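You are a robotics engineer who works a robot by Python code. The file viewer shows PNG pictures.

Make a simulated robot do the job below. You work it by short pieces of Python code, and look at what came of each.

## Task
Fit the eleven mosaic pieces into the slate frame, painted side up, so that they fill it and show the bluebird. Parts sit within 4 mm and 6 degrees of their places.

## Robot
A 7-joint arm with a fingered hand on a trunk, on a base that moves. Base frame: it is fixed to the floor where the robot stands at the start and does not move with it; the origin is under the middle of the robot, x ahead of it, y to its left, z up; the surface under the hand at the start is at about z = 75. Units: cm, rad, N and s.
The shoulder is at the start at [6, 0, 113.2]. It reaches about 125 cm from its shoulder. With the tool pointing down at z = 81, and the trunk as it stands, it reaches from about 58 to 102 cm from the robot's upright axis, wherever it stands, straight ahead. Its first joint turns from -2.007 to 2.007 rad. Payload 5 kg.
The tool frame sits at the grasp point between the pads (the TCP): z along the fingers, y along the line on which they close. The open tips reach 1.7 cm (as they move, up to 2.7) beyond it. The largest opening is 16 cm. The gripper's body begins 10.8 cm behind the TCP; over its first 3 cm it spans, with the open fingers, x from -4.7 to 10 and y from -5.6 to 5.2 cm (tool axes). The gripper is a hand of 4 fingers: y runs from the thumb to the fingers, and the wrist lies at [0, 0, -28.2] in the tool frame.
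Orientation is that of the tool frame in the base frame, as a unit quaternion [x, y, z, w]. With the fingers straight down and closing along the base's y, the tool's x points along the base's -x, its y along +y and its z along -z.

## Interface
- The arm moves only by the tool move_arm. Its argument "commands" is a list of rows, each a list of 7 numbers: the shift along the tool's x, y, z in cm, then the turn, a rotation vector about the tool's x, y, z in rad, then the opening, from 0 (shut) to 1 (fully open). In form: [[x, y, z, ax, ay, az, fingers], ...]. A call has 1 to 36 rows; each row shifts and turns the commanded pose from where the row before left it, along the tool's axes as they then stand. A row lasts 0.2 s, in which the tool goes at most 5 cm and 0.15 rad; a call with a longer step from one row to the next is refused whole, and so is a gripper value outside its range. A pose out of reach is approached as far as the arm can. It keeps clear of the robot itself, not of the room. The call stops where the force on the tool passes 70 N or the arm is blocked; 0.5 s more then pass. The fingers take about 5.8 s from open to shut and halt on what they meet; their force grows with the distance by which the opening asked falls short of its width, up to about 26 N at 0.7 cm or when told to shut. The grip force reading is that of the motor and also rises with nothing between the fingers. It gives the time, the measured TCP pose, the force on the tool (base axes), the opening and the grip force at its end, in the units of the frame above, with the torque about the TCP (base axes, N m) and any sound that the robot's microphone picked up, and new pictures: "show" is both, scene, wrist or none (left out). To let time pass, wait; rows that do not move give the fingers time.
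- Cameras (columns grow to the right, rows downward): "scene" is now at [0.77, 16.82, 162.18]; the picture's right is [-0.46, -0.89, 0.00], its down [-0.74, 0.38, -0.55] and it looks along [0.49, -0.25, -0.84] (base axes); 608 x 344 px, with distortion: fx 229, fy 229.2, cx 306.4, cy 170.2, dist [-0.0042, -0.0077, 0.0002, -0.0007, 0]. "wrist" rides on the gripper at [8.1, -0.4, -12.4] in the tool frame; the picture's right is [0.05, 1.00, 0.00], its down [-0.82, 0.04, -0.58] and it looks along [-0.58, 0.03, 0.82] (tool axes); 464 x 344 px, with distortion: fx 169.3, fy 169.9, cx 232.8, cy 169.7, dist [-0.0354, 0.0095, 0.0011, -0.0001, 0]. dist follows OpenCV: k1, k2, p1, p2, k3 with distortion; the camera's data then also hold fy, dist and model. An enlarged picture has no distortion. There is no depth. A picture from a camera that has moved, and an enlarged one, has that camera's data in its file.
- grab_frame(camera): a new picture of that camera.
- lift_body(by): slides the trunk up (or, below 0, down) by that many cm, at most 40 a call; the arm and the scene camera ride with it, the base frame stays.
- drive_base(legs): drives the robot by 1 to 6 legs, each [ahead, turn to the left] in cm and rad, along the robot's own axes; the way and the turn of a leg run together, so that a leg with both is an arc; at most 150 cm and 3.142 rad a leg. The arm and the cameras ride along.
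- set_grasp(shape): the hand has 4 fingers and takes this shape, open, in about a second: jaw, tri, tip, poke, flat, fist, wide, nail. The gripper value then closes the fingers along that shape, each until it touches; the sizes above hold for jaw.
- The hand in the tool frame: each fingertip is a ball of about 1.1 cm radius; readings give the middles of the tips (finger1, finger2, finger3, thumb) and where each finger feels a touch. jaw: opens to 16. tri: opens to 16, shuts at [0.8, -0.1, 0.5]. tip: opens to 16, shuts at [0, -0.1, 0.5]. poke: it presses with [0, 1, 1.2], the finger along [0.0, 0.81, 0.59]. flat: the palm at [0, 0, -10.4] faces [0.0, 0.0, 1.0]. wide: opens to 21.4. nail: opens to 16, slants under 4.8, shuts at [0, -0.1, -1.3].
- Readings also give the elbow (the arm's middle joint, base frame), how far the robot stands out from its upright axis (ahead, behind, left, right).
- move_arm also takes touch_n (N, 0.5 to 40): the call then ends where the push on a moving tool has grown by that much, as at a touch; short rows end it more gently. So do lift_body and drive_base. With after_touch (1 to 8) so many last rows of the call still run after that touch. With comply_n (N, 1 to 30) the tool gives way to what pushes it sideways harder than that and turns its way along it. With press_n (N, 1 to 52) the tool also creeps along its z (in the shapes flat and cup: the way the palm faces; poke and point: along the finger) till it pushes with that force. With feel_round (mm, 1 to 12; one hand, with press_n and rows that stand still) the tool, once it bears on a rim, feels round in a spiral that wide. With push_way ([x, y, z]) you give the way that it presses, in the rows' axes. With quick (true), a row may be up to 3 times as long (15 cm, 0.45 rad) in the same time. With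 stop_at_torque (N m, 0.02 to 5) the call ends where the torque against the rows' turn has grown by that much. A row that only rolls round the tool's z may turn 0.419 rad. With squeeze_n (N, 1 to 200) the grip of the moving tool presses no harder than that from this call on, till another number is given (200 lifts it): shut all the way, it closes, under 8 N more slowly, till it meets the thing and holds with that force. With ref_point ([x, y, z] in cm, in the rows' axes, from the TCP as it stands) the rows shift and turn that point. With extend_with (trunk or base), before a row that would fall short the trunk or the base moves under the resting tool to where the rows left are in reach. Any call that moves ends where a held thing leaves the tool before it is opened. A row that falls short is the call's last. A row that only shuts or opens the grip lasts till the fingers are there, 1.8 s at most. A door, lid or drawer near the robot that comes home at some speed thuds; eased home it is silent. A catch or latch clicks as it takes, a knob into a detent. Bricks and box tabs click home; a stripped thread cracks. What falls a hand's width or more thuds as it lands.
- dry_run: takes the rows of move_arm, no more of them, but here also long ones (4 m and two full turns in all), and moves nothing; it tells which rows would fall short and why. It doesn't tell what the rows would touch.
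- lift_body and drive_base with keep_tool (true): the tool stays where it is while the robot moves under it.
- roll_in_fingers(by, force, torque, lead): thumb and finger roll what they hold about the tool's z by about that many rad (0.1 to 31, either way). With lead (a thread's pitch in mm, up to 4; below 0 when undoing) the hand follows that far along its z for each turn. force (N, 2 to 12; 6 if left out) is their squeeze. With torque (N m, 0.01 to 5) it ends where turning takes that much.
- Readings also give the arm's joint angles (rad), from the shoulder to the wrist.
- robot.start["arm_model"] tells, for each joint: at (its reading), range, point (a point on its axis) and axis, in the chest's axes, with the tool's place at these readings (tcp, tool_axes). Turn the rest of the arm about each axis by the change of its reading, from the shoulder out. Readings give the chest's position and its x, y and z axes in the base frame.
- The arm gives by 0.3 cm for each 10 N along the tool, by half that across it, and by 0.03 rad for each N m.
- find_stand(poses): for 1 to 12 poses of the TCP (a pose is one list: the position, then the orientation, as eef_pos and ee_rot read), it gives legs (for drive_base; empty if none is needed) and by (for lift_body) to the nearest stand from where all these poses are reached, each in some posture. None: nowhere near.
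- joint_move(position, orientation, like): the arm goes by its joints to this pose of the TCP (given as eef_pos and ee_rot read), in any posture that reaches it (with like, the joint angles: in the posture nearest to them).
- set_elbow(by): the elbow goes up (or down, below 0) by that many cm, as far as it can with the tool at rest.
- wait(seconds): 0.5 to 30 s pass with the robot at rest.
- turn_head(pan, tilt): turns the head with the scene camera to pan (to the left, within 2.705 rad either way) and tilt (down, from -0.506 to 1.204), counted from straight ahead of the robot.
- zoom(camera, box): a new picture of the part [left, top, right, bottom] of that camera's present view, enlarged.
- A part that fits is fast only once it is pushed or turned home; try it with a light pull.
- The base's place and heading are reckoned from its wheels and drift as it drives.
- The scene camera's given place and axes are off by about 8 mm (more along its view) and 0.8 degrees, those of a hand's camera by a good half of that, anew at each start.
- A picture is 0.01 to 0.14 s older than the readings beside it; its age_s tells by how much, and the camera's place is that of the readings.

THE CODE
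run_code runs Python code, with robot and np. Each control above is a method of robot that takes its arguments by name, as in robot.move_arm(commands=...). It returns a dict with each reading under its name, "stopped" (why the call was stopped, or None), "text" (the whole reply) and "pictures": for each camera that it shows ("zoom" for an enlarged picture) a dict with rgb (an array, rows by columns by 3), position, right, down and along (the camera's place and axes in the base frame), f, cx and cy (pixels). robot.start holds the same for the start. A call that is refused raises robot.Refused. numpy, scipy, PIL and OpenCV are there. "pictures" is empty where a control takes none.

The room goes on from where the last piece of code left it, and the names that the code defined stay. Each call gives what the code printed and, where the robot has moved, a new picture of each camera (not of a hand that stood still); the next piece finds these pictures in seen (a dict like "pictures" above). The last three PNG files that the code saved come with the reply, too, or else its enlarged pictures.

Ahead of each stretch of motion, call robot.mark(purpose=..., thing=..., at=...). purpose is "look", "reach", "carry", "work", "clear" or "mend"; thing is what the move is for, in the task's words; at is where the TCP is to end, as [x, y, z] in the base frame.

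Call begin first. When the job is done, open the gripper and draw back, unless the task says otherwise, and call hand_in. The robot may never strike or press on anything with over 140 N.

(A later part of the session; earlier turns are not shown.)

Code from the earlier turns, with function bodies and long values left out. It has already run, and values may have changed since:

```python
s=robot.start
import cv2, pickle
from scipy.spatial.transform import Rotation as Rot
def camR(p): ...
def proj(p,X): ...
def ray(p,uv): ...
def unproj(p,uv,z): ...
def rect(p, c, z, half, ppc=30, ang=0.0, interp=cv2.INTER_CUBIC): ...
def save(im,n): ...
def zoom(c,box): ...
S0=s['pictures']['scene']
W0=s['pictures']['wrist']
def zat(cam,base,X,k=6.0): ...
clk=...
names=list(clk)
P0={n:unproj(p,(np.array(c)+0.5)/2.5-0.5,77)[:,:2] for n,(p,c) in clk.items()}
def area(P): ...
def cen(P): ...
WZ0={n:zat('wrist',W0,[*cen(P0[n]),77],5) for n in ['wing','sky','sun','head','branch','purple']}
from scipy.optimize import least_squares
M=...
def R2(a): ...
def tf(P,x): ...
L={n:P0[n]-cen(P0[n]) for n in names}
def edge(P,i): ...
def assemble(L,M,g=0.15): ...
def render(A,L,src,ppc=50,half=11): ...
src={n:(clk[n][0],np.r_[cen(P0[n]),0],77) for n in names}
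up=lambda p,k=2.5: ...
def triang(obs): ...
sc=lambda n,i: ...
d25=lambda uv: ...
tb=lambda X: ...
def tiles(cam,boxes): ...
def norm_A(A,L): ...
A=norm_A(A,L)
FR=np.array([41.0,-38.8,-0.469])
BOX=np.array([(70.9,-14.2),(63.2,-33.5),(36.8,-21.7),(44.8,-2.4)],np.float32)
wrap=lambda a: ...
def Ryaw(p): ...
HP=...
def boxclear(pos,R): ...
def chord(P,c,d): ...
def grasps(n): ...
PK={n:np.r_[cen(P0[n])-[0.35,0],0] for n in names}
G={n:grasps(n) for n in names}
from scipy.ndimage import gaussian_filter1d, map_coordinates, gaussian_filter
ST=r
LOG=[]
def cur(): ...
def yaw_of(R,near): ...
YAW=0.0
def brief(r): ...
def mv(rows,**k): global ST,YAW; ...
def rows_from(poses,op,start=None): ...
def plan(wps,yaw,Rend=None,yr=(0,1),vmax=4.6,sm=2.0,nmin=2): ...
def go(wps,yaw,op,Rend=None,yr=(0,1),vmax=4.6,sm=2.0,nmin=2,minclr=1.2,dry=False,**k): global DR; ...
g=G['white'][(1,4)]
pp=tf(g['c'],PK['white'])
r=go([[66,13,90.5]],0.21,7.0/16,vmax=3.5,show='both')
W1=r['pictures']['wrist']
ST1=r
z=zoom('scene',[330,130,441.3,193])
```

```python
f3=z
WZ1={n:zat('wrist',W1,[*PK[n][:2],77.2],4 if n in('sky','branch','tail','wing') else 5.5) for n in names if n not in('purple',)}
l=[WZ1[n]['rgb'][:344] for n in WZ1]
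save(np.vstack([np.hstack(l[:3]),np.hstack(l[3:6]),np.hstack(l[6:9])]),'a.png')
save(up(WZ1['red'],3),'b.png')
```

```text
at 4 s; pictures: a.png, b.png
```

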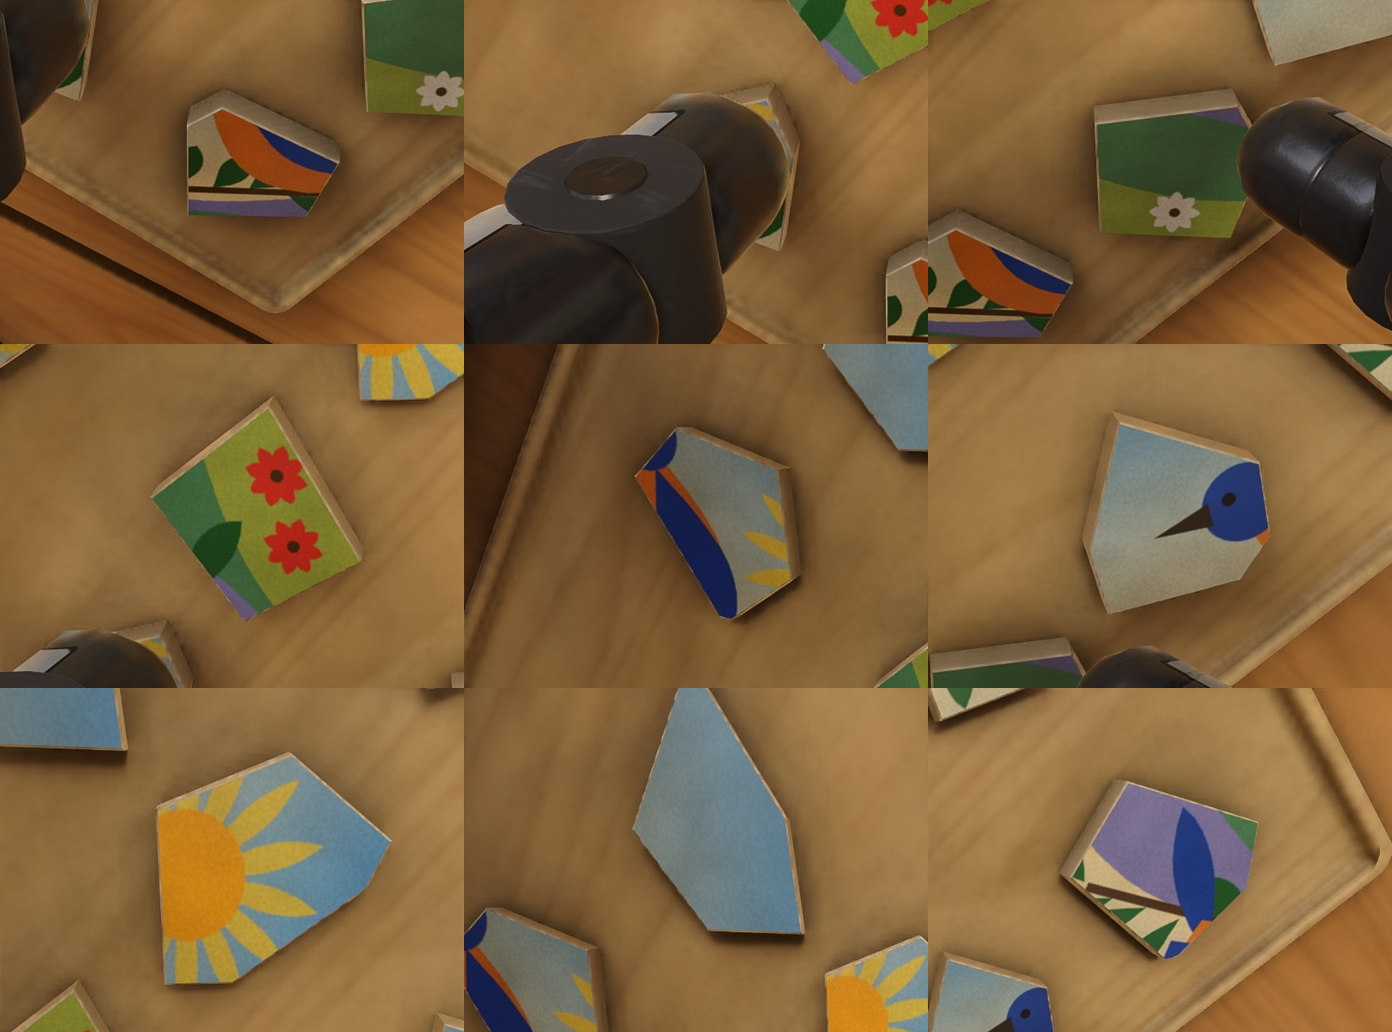

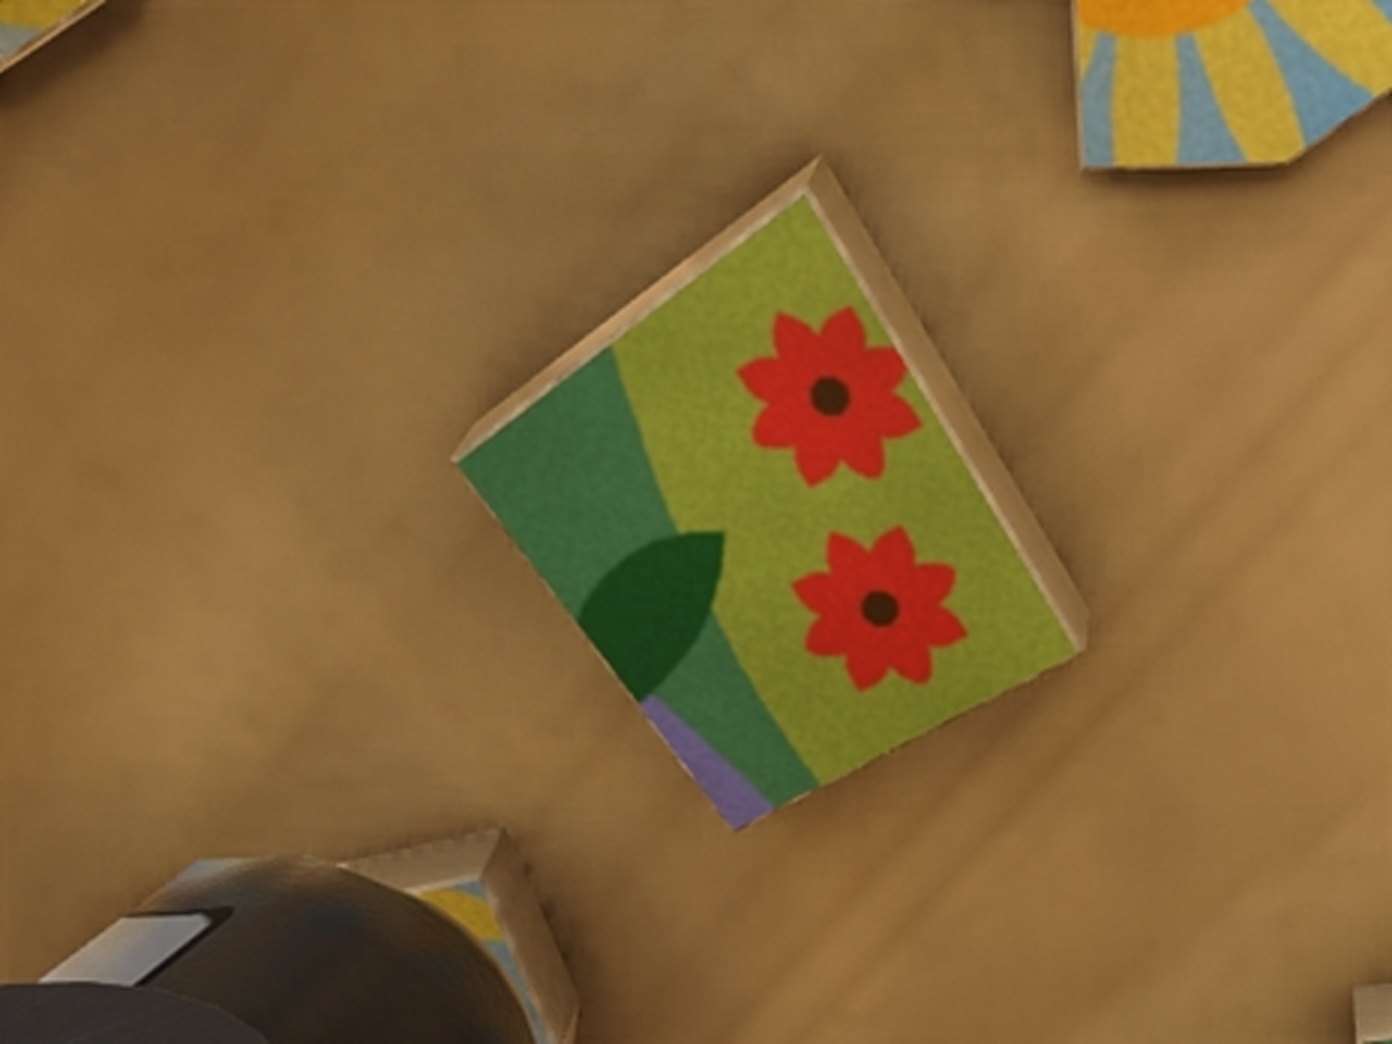

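```python
def feat(p):
    if '_f' not in p:
        a=np.log(p['rgb'].astype(np.float32)+12)
        p['_f']=gaussian_filter(np.stack([a[...,0]-a[...,1],0.7*(a[...,2]-a[...,1]),0.12*a.mean(-1)],-1),(0.6,0.6,0))
    return p['_f']
def withpose(p,c):
    feat(p); q=dict(p); q['position']=c[0]; q['right'],q['down'],q['along']=c[1]; return q
def fit_edge(p,a,b,nrm,rng=0.15,t0=0.1,t1=0.9,occ=None,F=None,sign=None):
    # a,b 3D ends; returns two pixel points on the measured line and quality
    F=feat(p) if F is None else F; H,W=F.shape[:2]
    t=np.linspace(t0,t1,48); X=a+(b-a)*t[:,None]
    if ((X-p['position'])@p['along']).min()<1: return None
    U=proj(p,X); e=U[-1]-U[0]; e/=np.linalg.norm(e); nn=np.array([-e[1],e[0]])
    k=(proj(p,X[24]+0.1*nrm)-U[24])@nn/0.1
    if k<0: nn=-nn;k=-k
    R=max(rng*k,2.5)
    ok=(U[:,0]>R+2)&(U[:,0]<W-R-3)&(U[:,1]>R+2)&(U[:,1]<H-R-3)
    if occ is not None: ok&=~occ(X)
    if ok.sum()<10: return None
    U=U[ok]; sP=(U-U[0])@e; ln=sP[-1]; sP/=ln
    st=0.25; o=np.arange(-R,R+1e-6,st); Q=U[:,None]+o[None,:,None]*nn
    pr=np.stack([map_coordinates(F[...,c],[Q[...,1],Q[...,0]],order=1,mode='nearest') for c in range(F.shape[2])],-1)
    gr=gaussian_filter1d(pr,2.0,axis=1,order=1,mode='nearest')/st
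    gm=np.linalg.norm(gr,axis=-1) if sign is None else np.maximum(sign*gr[...,0],0)
    gn=gm/(gm.max(1,keepdims=True)+0.02)
    n=len(o); sk=max(1,n//60); ii=np.arange(0,n,sk); rowi=np.arange(len(U))
    def score(I,J):
        ix=np.clip(I[:,None,None]*(1-sP)+J[None,:,None]*sP,0,n-1.001); i0=ix.astype(int); fr=ix-i0
        return (gn[rowi,i0]*(1-fr)+gn[rowi,i0+1]*fr).mean(-1)
    S=score(ii*1.,ii*1.); i,j=np.unravel_index(S.argmax(),S.shape)
    I=ii[i]+np.linspace(-sk-1,sk+1,17);J=ii[j]+np.linspace(-sk-1,sk+1,17); S=score(I,J); i,j=np.unravel_index(S.argmax(),S.shape)
    return dict(uv=np.array([U[0]+(I[i]*st-R)*nn,U[-1]+(J[j]*st-R)*nn]),q=S.max(),ln=ln,k=k,d=np.array([I[i]*st-R,J[j]*st-R])/k)
def ncoord(p,uv): return np.c_[(uv[:,0]-p['cx'])/p['f'],(uv[:,1]-p['cy'])/p.get('fy',p['f']),np.ones(len(uv))]
def poly_obs(p,P3,rng,occ=None,qmin=0.3):
    out=[]; zz=np.cross(P3[2]-P3[0],P3[1]-P3[0]); zz/=np.linalg.norm(zz)
    for i in range(len(P3)):
        a,b=edge(P3,i); e=(b-a)/np.linalg.norm(b-a); m=fit_edge(p,a,b,np.cross(zz,e),rng,occ=occ)
        if m and m['q']>qmin: m['i']=i; m['n']=ncoord(p,m['uv']); m['f']=p['f']; out.append(m)
    return out
def line_res(c,a,b,m):
    nn=c[1]@np.cross(a-c[0],b-c[0]); nn/=np.hypot(nn[0],nn[1])
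    return m['n']@nn*m['f']*min(1,np.sqrt(m['ln']/60))
P3=lambda P,z:np.c_[P,np.full(len(P),z)]
def campose(p): return (np.array(p['position'],float),Rot.from_matrix(camR(p)).as_matrix())
def coarse(p,n,x,z,rng=1.5,angs=(0,)):
    # template match of the scene texture
    ppc=20; ps,xs,zs=src[n]; best=None
    im=rect(p,x[:2],z,(3.6+rng,3.6+rng),ppc,x[2]).astype(np.float32)
    for da in angs:
        T=rect(ps,xs[:2],zs,(3.6,3.6),ppc,xs[2]-da).astype(np.float32); m=np.zeros(T.shape[:2],np.uint8); P=L[n]@R2(da).T*1.04
        cv2.fillPoly(m,[np.c_[72-P[:,1]*ppc,72-P[:,0]*ppc].round().astype(np.int32)],1)
        ch=lambda a:np.stack([np.log((a[...,0]+12)/(a[...,1]+12)),np.log((a[...,2]+12)/(a[...,1]+12)),0.4*np.log(a.mean(-1)+12)],-1).astype(np.float32)
        S=np.nan_to_num(cv2.matchTemplate(ch(im),ch(T),cv2.TM_CCOEFF_NORMED,mask=m),posinf=0,neginf=0); v,u=np.unravel_index(S.argmax(),S.shape)
        if best is None or S.max()>best[1]: best=(np.r_[x[:2]+R2(x[2])@np.array([rng-v/ppc,rng-u/ppc]),x[2]+da],S.max())
    return best
OBS=[]  # (station, name, obs)
STN={'S':campose(S0),'W0':campose(W0),'W1':campose(W1)}
vis=[]
def draw(p,obs,k=1):
    im=up(p,k).copy()
    for m in obs:
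        q=((m['uv']+.5)*k-.5)*16; cv2.line(im,tuple(q[0].astype(int)),tuple(q[1].astype(int)),(255,0,255),1,cv2.LINE_AA,4)
    return im
for n in names:
    for m in poly_obs(clk[n][0],P3(P0[n],77),0.18): OBS.append(('S',n,m))
for stn,D in (('W0',WZ0),('W1',WZ1)):
    for n,p in D.items():
        if (stn,n)==('W1','leafsun'): continue
        x,q=coarse(p,n,PK[n],77.2); ob=poly_obs(p,P3(tf(L[n]*0.985,x),77.2),0.22)
        if (stn,n)==('W1','white'): ob=[m for m in ob if m['i'] not in(3,4)]
        print(stn,n,(x-PK[n]).round(2),round(q,2),[round(m['q'],2) for m in ob])
        OBS+=[(stn,n,m) for m in ob]; vis.append(draw(p,ob)[:344])
save(np.vstack([np.hstack(vis[i*4:i*4+4]) for i in range(4)]),'a.png')
```

```text
W0 wing [0.1 0.4 0. ] 0.96 [np.float64(0.92), np.float64(0.86), np.float64(0.87), np.float64(0.82), np.float64(0.71), np.float64(0.72)]
W0 sky [0.2  0.35 0.  ] 0.93 [np.float64(0.9), np.float64(0.89), np.float64(0.83), np.float64(0.89), np.float64(0.91)]
W0 sun [0.2 0.4 0. ] 0.96 [np.float64(0.82), np.float64(0.69), np.float64(0.88), np.float64(0.91), np.float64(0.87), np.float64(0.73)]
W0 head [0.2  0.45 0.  ] 0.98 [np.float64(0.8), np.float64(0.82), np.float64(0.8), np.float64(0.93), np.float64(0.73), np.float64(0.82)]
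W0 branch [0.2 0.4 0. ] 0.96 [np.float64(0.7), np.float64(0.81), np.float64(0.78), np.float64(0.75)]
W0 purple [0.25 0.35 0.  ] 0.95 [np.float64(0.75), np.float64(0.88), np.float64(0.82), np.float64(0.83)]
W0 tail [0.25 0.45 0.  ] 0.78 [np.float64(0.92), np.float64(0.8), np.float64(0.74), np.float64(0.82), np.float64(0.63)]
W1 breast [-0.3   0.55  0.  ] 0.95 [np.float64(0.88), np.float64(0.62), np.float64(0.67), np.float64(0.9), np.float64(0.84)]
W1 white [-0.15  0.5   0.  ] 0.89 [np.float64(0.82), np.float64(0.88), np.float64(0.84)]
W1 red [-0.1  0.6  0. ] 0.96 [np.float64(0.87), np.float64(0.89), np.float64(0.79), np.float64(0.85)]
W1 wing [-0.05  0.75  0.  ] 0.96 [np.float64(0.93), np.float64(0.9), np.float64(0.91), np.float64(0.81), np.float64(0.75), np.float64(0.86)]
W1 head [0.  0.5 0. ] 0.96 [np.float64(0.81), np.float64(0.82), np.float64(0.8), np.float64(0.92), np.float64(0.81), np.float64(0.86)]
W1 sun [0.  0.6 0. ] 0.95 [np.float64(0.84), np.float64(0.72), np.float64(0.84), np.float64(0.91), np.float64(0.88), np.float64(0.84)]
W1 sky [0.1  0.65 0.  ] 0.75 [np.float64(0.91), np.float64(0.88), np.float64(0.86), np.float64(0.86), np.float64(0.89)]
W1 tail [0.05 0.45 0.  ] 0.96 [np.float64(0.92), np.float64(0.77), np.float64(0.73), np.float64(0.81), np.float64(0.88), np.float64(0.75)]
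W1 branch [0.15 0.55 0.  ] 0.58 [np.float64(0.72), np.float64(0.79), np.float64(0.76), np.float64(0.85)]
at 4 s; pictures: a.png
```

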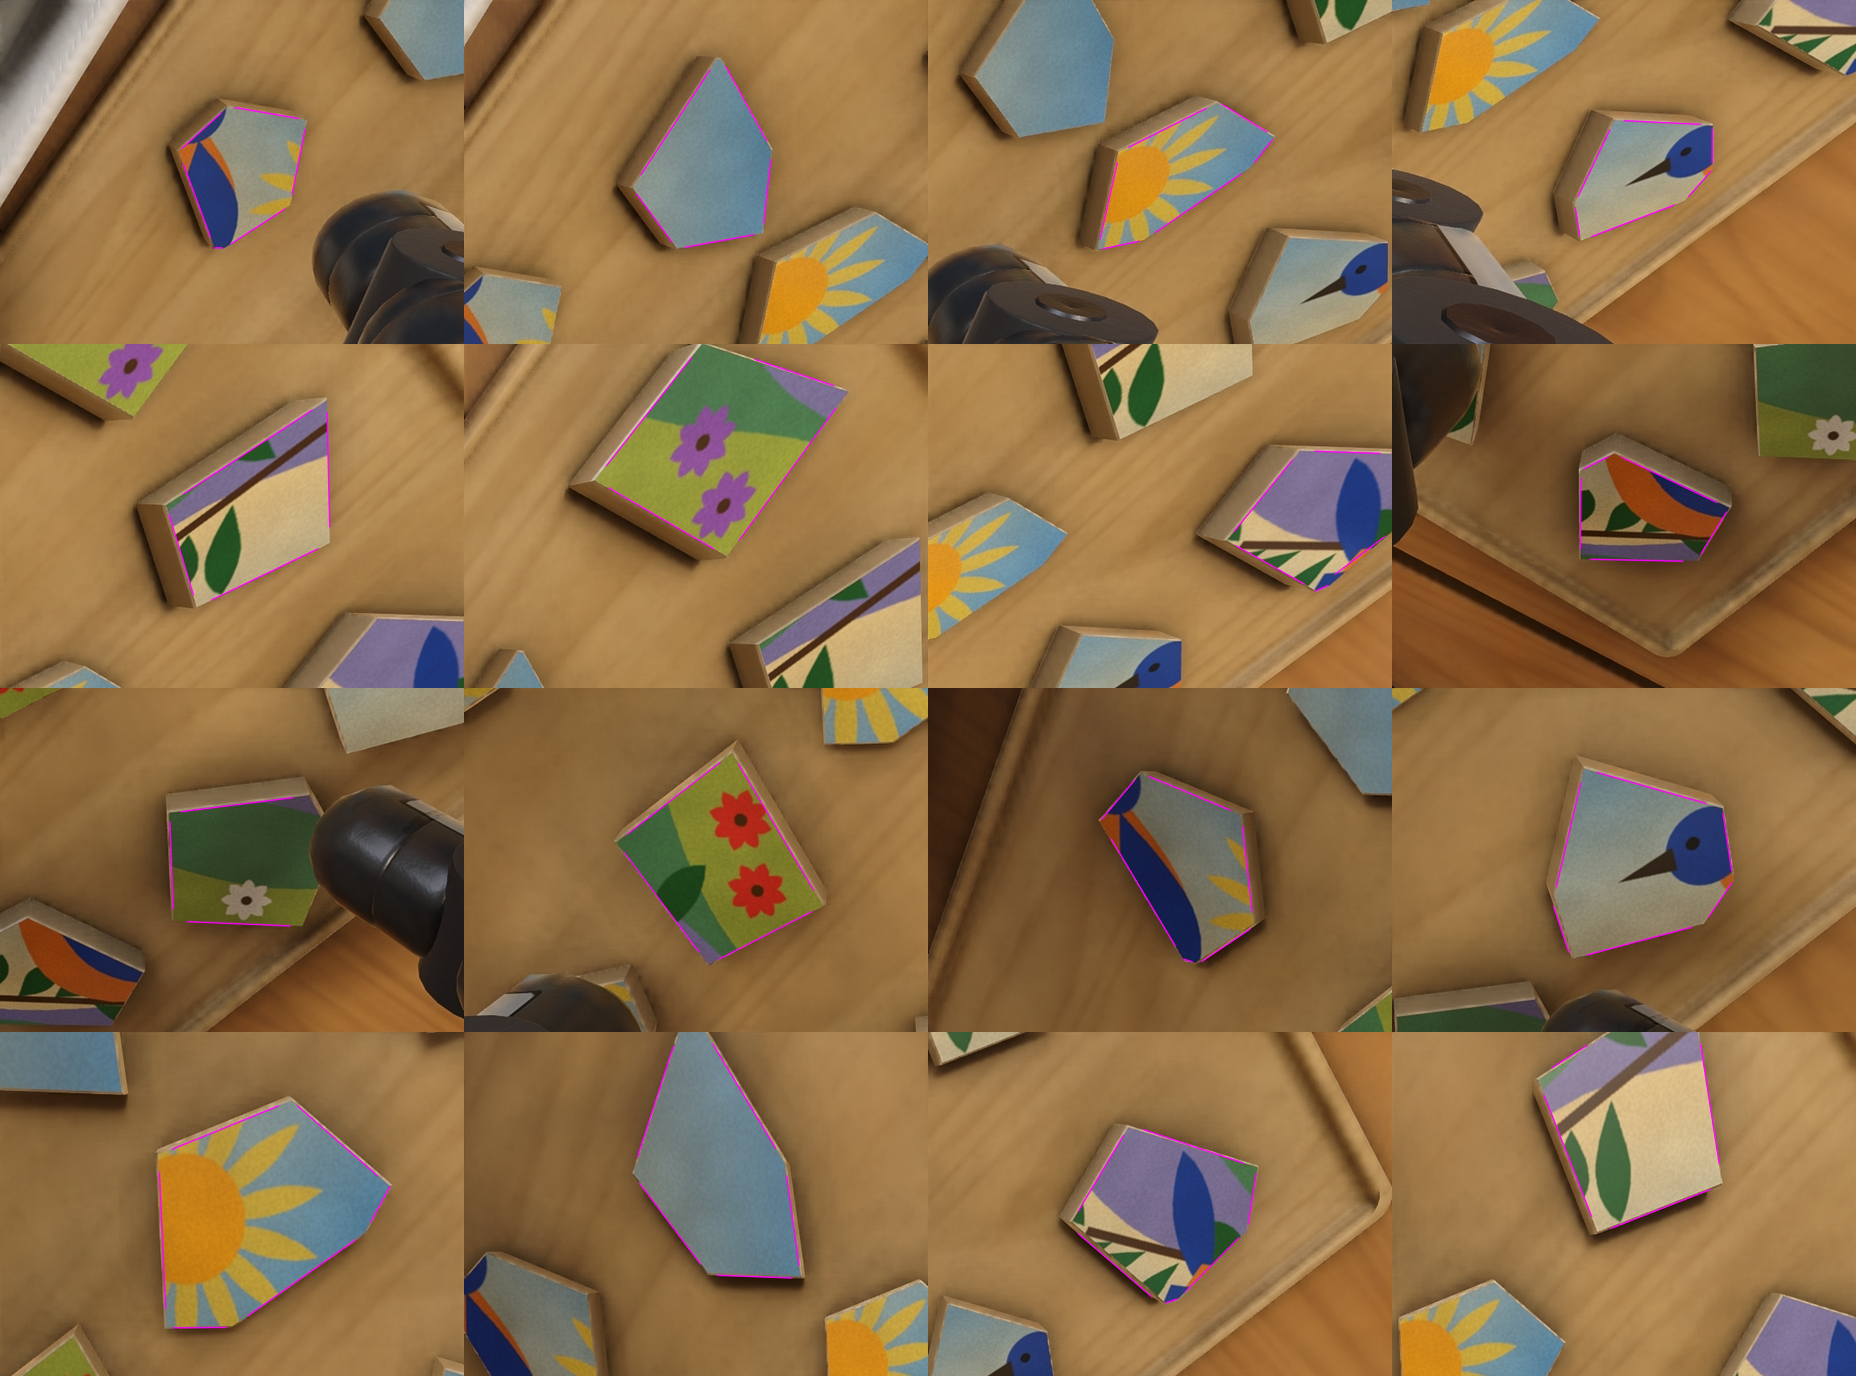

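```python
p_,R_=cur()
def tipz(r,W,idx,k=6):
    p_=np.array(r['eef_pos']);R_=Rot.from_quat(r['ee_rot']).as_matrix()
    return zat('wrist',W,p_+R_@np.array(r['fingertips'][idx]),k)
TZ1={i:tipz(ST1,W1,i) for i in (1,3,0)}
RAD={0:1.1,1:1.1,2:1.1,3:1.3}
def sil(c,X,rad,angs):
    d=X-c[0]; D=np.linalg.norm(d); d/=D; e1=np.cross(c[1][1],d); e1/=np.linalg.norm(e1); e2=np.cross(d,e1)
    return X-d*rad*rad/D+rad*np.sqrt(1-rad*rad/D/D)*(np.cos(angs)[:,None]*e1+np.sin(angs)[:,None]*e2)
vis=[]
for i,p in TZ1.items():
    im=up(p,1.4).copy()
    for q in proj(p,sil(campose(p),p_+R_@np.array(ST1['fingertips'][i]),RAD[i],np.linspace(0,6.28,60))): cv2.circle(im,tuple((q*1.4).astype(int)),1,(0,255,0),-1)
    vis.append(im)
save(np.hstack(vis),'a.png')
for r_,W in((s,W0),(ST1,W1)):
    R_=Rot.from_quat(r_['ee_rot']).as_matrix(); print(r_['ee_rot'],R_.T@(W['position']-r_['eef_pos']),(camR(W)@R_).round(4))
```

```text
[0.0, 1.0, 0.0, 0.0] [  8.08  -0.35 -12.41] [[ 0.0511  0.9987 -0.0011]
 [-0.8148  0.041  -0.5784]
 [-0.5776  0.0304  0.8158]]
[-0.104, 0.995, 0.0, -0.002] [  8.0943842   -0.58390356 -12.22815199] [[ 5.280e-02  9.986e-01  1.000e-04]
 [-8.160e-01  4.340e-02 -5.762e-01]
 [-5.755e-01  3.040e-02  8.173e-01]]
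at 4 s; pictures: a.png
```

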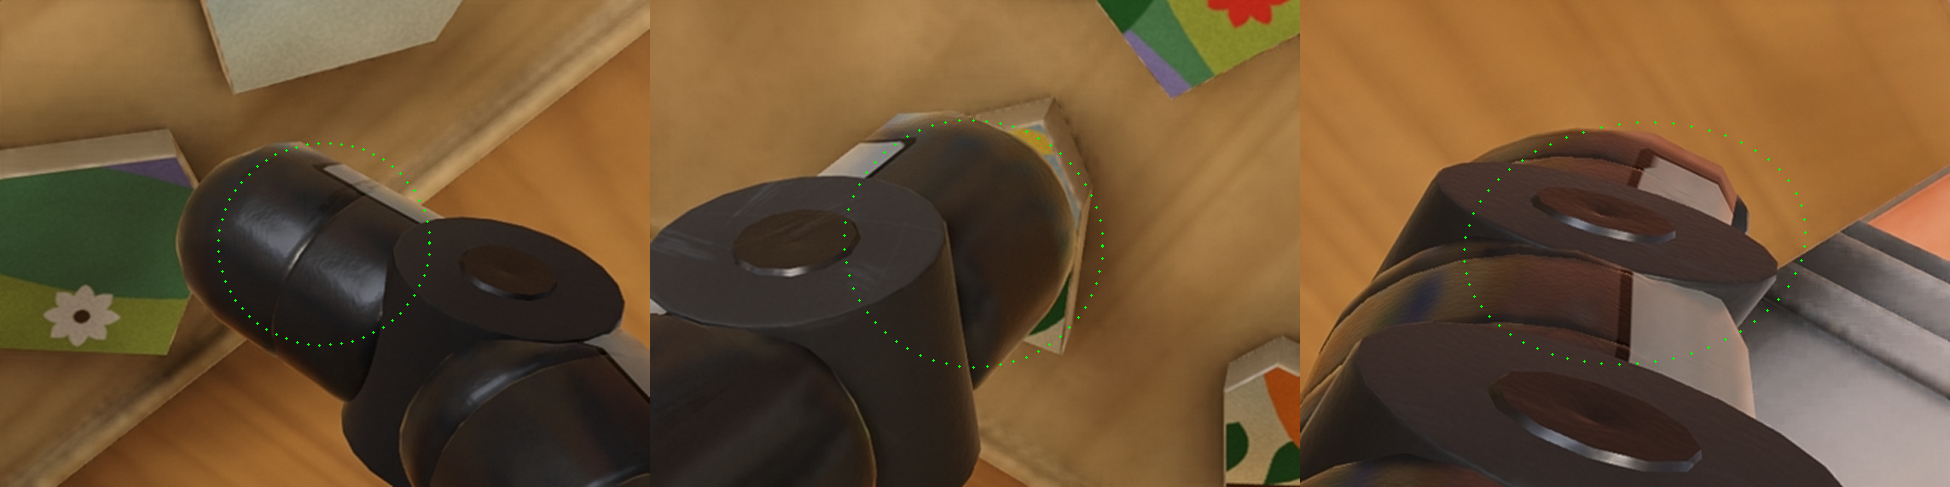

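```python
am=s['arm_model']
def fk(r):
    q=np.array(r['joint angles'])-am['at']; p=np.array(am['tcp'],float); R=Rot.from_matrix(np.array(am['tool_axes']).T).as_matrix()
    for j in range(6,-1,-1):
        ax=np.array(am['axis'][j]); Q=Rot.from_rotvec(ax/np.linalg.norm(ax)*q[j]).as_matrix(); o=np.array(am['point'][j]); p=Q@(p-o)+o; R=Q@R
    C=np.array(r['chest axes']).T
    return C@p+r['chest position'],C@R
MP0=np.array([8.1,-0.42,-12.38]); MR0=Rot.from_matrix([[.052,.9987,-.0005],[-.8154,.042,-.5773],[-.5766,.0304,.8165]]).as_matrix()
def toolpose(r,W=None):
    ps=[np.array(r['eef_pos'],float)]; Rs=[Rot.from_quat(r['ee_rot']).as_matrix()]
    a,b=fk(r); ps.append(a); Rs.append(b)
    if W is not None:
        c=campose(W); R=c[1].T@MR0; Rs.append(R); ps.append(c[0]-b@MP0)
    return np.mean(ps,0),Rot.from_matrix(np.array(Rs)).mean().as_matrix(),ps,Rs
for r_,W in((s,W0),(ST1,W1)):
    t=toolpose(r_,W); print(np.round(t[2],2),[ (round(yaw_of(R,0),4),R[:2,2].round(4)) for R in t[3]])
def refine_sil(p,pts,c0):
    g=gaussian_filter(p['rgb'].astype(np.float32),(0.7,0.7,0)); out=[]
    for q in pts:
        d=(q-c0)/np.linalg.norm(q-c0); o=np.arange(-4,4,0.1); Q=q+o[:,None]*d
        pr=np.stack([map_coordinates(g[...,c],[Q[:,1],Q[:,0]],order=3) for c in range(3)],-1)
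        out.append(Q[np.linalg.norm(np.gradient(pr,axis=0),axis=1).argmax()])
    return np.array(out)
TIPOBS=[]
for i,pts,c0 in((1,[(177,240),(182,210),(195,188),(215,168),(240,152),(200,297)],(285,245)),(3,[(990-650,120),(1020-650,134),(1045-650,158),(1063-650,188),(1074-650,222),(1073-650,255),(1062-650,285)],(295,235))):
    q=refine_sil(TZ1[i],np.array(pts)/1.4,np.array(c0)/1.4); TIPOBS.append((np.array(ST1['fingertips'][i]),RAD[i],ncoord(TZ1[i],q)))
TP={'W0':toolpose(s,W0)[:2],'W1':toolpose(ST1,W1)[:2]}
rv=lambda v:Rot.from_rotvec(v).as_matrix()
def camfrom(tp,mp,mr): return (tp[0]+tp[1]@mp, mr@tp[1].T)
PW={n:tf(L[n]*0.985,PK[n]) for n in names}; ZT=77.2
def BA():
    global MP,MR,PW,ZT,CAM,TPA
    ks=list(TP); nv=np.cumsum([0]+[len(L[n]) for n in names]); b=15+6*len(ks)
    def un(x):
        mp=MP0+x[:3]; mr=rv(x[3:6])@MR0; c0=campose(S0); cam={'S':(c0[0]+x[6:9],rv(x[9:12])@c0[1])}; tp={}
        for j,k in enumerate(ks):
            d=x[15+6*j:21+6*j]; tp[k]=(TP[k][0]+d[:3],rv(d[3:])@TP[k][1]); cam[k]=camfrom(tp[k],mp,mr)
        V=x[b:].reshape(-1,2); return mp,mr,cam,{n:V[nv[j]:nv[j+1]] for j,n in enumerate(names)},tp
    V0=np.vstack([PW[n] for n in names]).ravel()
    def res(x,v=False):
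        mp,mr,cam,P,tp=un(x); Q={n:P3(P[n],x[12]) for n in names}
        o=[x[:3]/0.35,x[3:6]/0.008,x[6:9]/0.8,x[9:12]/0.014,x[13:15],(x[b:]-V0)/2]
        for j in range(len(ks)): o+=[x[15+6*j:18+6*j]/0.06,x[18+6*j:21+6*j]/0.0012]
        e=np.concatenate([line_res(cam[k],*edge(Q[n],m['i']),m) for k,n,m in OBS])
        t=[]
        for X,rad,nc in TIPOBS:
            d=nc@mr; d/=np.linalg.norm(d,axis=1)[:,None]; t.append(np.linalg.norm(np.cross(d,X-mp),axis=1)-rad)
        if v: print('px rms',e.std(),np.median(abs(e)),'tips',np.concatenate(t).round(2))
        e=e/0.5; e=np.sign(e)*np.sqrt(2*(np.sqrt(1+e*e)-1))
        return np.concatenate(o+[e,np.concatenate(t)/0.08])
    x0=np.r_[np.zeros(12),ZT,0,0,np.zeros(6*len(ks)),V0]
    r=least_squares(res,x0,x_scale='jac',max_nfev=25); res(r.x,True)
    MP,MR,CAM,PW,TPA=un(r.x); ZT=r.x[12]
    sd=np.sqrt(np.diag(np.linalg.inv(r.jac.T@r.jac)))
    print('mount',r.x[:6].round(4),'scene',r.x[6:12].round(4),'ZT',ZT,'sd',sd[:13].round(4)); print(r.x[15:b].reshape(-1,6).round(4))
BA()
```

```text
[[ 62.06 -15.39  97.53]
 [ 62.03 -15.34  97.45]
 [ 62.09 -15.32  97.57]] [(np.float64(0.0), array([0., 0.])), (np.float64(-0.0003), array([0.0007, 0.0001])), (np.float64(-0.0009), array([0.0012, 0.0006]))]
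[[65.79 13.21 90.49]
 [65.84 13.18 90.27]
 [65.81 13.07 90.33]] [(np.float64(0.2083), array([-0.004 , -0.0004])), (np.float64(0.2097), array([-0.0054,  0.0001])), (np.float64(0.2093), array([-0.0051, -0.0014]))]
px rms 0.5294543046949359 0.11238903649156513 tips [ 0.05  0.03  0.01  0.02 -0.05 -0.04 -0.   -0.    0.    0.    0.01 -0.03
 -0.02]
mount [ 0.1378  0.2637 -0.109  -0.0011  0.0033  0.006 ] scene [-0.4427  0.2603  0.8014  0.0061  0.0023  0.0033] ZT 76.813673661941 sd [0.0849 0.0404 0.1022 0.0019 0.002  0.0024 0.2346 0.2994 0.2925 0.0021
 0.0028 0.0024 0.1501]
[[ 0.003   0.0271  0.0264  0.0006  0.0007 -0.0002]
 [ 0.0003 -0.0676 -0.0309 -0.0006 -0.0008  0.0003]]
at 4 s; pictures: none, as the robot has not moved
```

```python
def update_models(g=0.25):
    global L,PK,A,G,src
    L={n:PW[n]-cen(PW[n]) for n in names}; PK={n:np.r_[cen(PW[n]),0] for n in names}
    A=norm_A(assemble(L,M,g),L); G={n:grasps(n) for n in names}
    src={n:(withpose(clk[n][0],CAM['S']),PK[n].copy(),ZT) for n in names}
update_models()
def pickpose(n,key,fe,near):
    g=G[n][key]; fl=g['e'].index(fe); ps=near+wrap(g['an']+fl*np.pi-np.pi/2+PK[n][2]-near)
    return tf(g['c'],PK[n]),ps,g['w']
pp,ps,w=pickpose('white',(1,4),4,0.2); print(pp,ps,w)
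r=go([[*pp,83],[*pp,79.6]],ps,7.0/16,vmax=3,show='wrist')
W2=r['pictures']['wrist']; ST2=r
t=toolpose(r,W2); print(np.round(t[2],2),[ (round(yaw_of(R,0),4),R[:2,2].round(4)) for R in t[3]])
WZ2={n:zat('wrist',W2,[*PK[n][:2],76.6],k) for n,k in (('white',5),('head',3.5),('red',3.5),('breast',6))}
save(up(WZ2['white'],3),'a.png')
```

```text
rms 0.039690874155041814 [0.07 0.04 0.06 0.04 0.07 0.07 0.08 0.09 0.05 0.1  0.01 0.01 0.05 0.03
 0.09 0.05 0.09 0.07 0.04 0.02]
size [17.34854495 15.8541688 ]
[73.53515701 19.75761493] 0.19198621771937613 5.134415435848967
rows 7 box clearance 19.4
every row is in reach
fingertips at the last pose, as now bent (base frame): [[68.4, 31.1, 80.9], [72.8, 24.1, 79.1], [74.3, 32.2, 81.0], [74.6, 15.0, 79.2]]
t 5.5 pos [73.61, 19.9, 79.52] yaw 0.1904 zaxis [ 0.0044 -0.0036] F [-0.5, 0.3, -0.2] w 6.97 ff 0.1 stop None
   tips [0.01, 4.57, 0.63] [-0.03, -4.82, 0.39] q [-0.01, 0.892, 0.389, 1.679, -0.501, 0.668, -1.094] chest [0.08, 0.04, 113.12] {"joints allow a turn about the tool's z of": [5.236, -2.269]}
[[73.61 19.9  79.52]
 [73.7  19.85 79.42]
 [73.68 19.81 79.34]] [(np.float64(0.1904), array([ 0.0044, -0.0036])), (np.float64(0.19), array([ 0.0036, -0.0018])), (np.float64(0.1902), array([ 0.0026, -0.0031]))]
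at 6 s; pictures: scene, wrist, a.png
```

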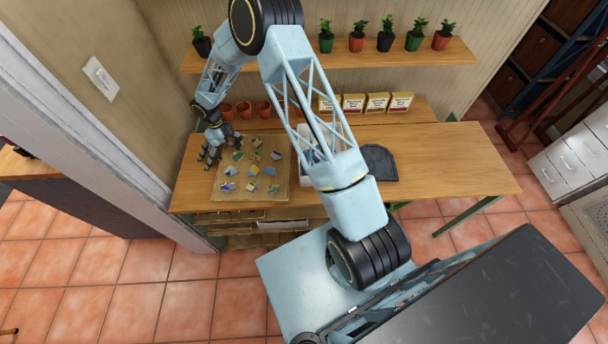

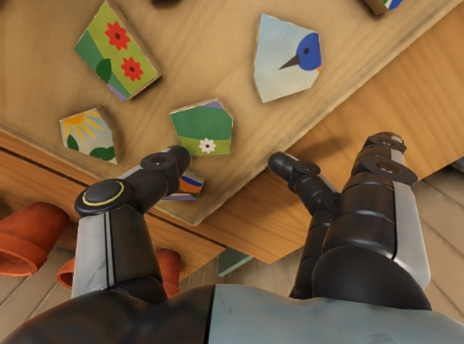

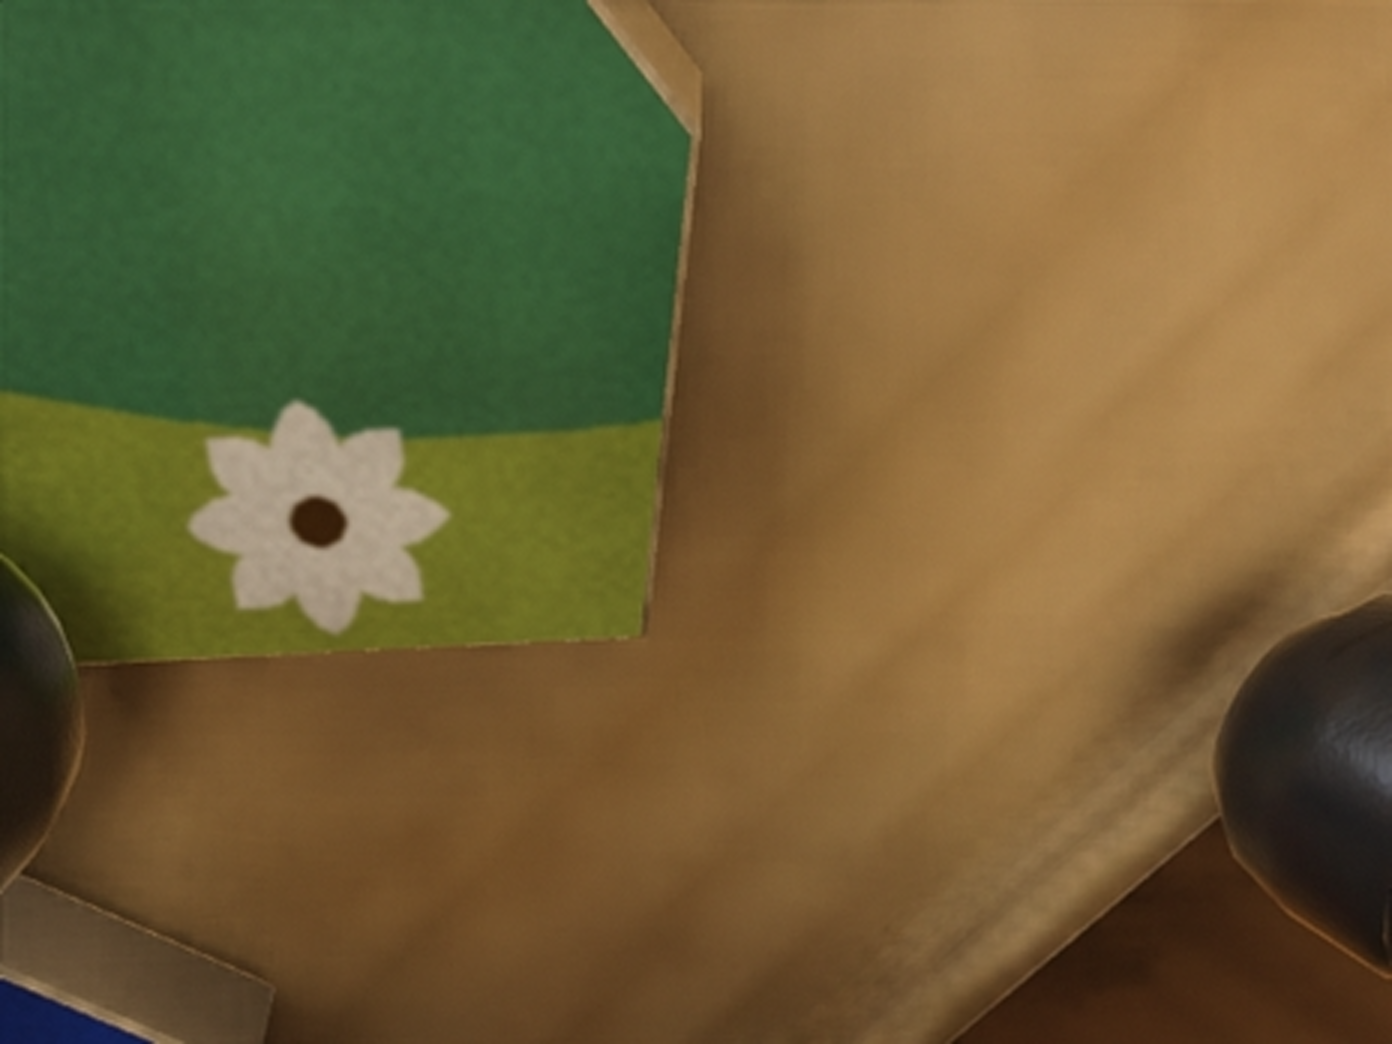

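```python
print(ST2['text'])
Wn=robot.grab_frame(camera='wrist')['pictures']['wrist']
for p in (W2,Wn,WZ2['white']): print({k:v for k,v in p.items() if k not in('rgb','_f')})
def overlay(p,polys,k=2.5,col=(255,0,255)):
    im=up(p,k).copy()
    for P in polys:
        if ((P-p['position'])@p['along']).min()<1: continue
        q=((proj(p,P)+.5)*k-.5)*16
        if abs(q).max()<1e6: cv2.polylines(im,[q.astype(np.int32)],True,col,1,cv2.LINE_AA,4)
    return im
save(overlay(withpose(Wn,camfrom(t,MP,MR)),[P3(PW[n],ZT) for n in names]),'a.png')
zz=zoom('scene',[195,128,195+101.3,128+57.3])
save(overlay(withpose(zz,CAM['S']),[P3(PW[n],ZT) for n in names]),'b.png')
f4=zoom('scene',[330,130,431.3,187.3]); save(up(f4),'c.png')
```

```text
clock: 5.5
eef_pos: [73.61, 19.9, 79.52]
ee_rot: [-0.095, 0.995, -0.002, 0.002]
contact_force: [-0.5, 0.3, -0.2]
torque: [0.01, -0.03, -0.02]
gripper_width: 6.97
finger_force: 0.1
shape: tip
fingertips: [[3.01, 11.75, -0.89], [0.01, 4.57, 0.63], [-3.05, 12.2, -1.35], [-0.03, -4.82, 0.39]]
joint angles: [-0.01, 0.892, 0.389, 1.679, -0.501, 0.668, -1.094]
elbow: [47.49, 2.55, 141.25]
joints allow a turn about the tool's z of: [5.236, -2.269]
trunk travel left (down, up): [-48.7, 50.3]
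robot x, y, heading: [-0.27, -0.11, 0.003]
stands out: [80.5, 31.0, 35.0, 35.0]
chest position: [0.08, 0.04, 113.12]
chest axes: [[1.0, 0.0, -0.0001], [0.0, 1.0, -0.0002], [0.0001, 0.0002, 1.0]]
head pan, tilt: [-0.476, 0.99]
{'position': array([65.76, 17.89, 91.69]), 'right': array([-0.2398,  0.9708, -0.0032]), 'down': array([0.7912, 0.1972, 0.5788]), 'along': array([ 0.5625,  0.1363, -0.8154]), 'f': 169.3, 'cx': 232.8, 'cy': 169.7, 'fy': 169.9, 'dist': array([-0.0354,  0.0095,  0.0011, -0.0001,  0.    ]), 'model': 'radial', 'age_s': 0.053}
{'position': array([65.76, 17.89, 91.69]), 'right': array([-0.2398,  0.9708, -0.0032]), 'down': array([0.7912, 0.1972, 0.5788]), 'along': array([ 0.5625,  0.1363, -0.8154]), 'f': 169.3, 'cx': 232.8, 'cy': 169.7, 'fy': 169.9, 'dist': array([-0.0354,  0.0095,  0.0011, -0.0001,  0.    ]), 'model': 'radial', 'age_s': 0.053}
{'position': array([65.76, 17.89, 91.69]), 'right': array([-0.2398,  0.9708, -0.0032]), 'down': array([0.7912, 0.1972, 0.5788]), 'along': array([ 0.5625,  0.1363, -0.8154]), 'f': 839.9, 'cx': 231.9, 'cy': 291.2, 'age_s': 0.053}
at 6 s; pictures: a.png, b.png, c.png
```

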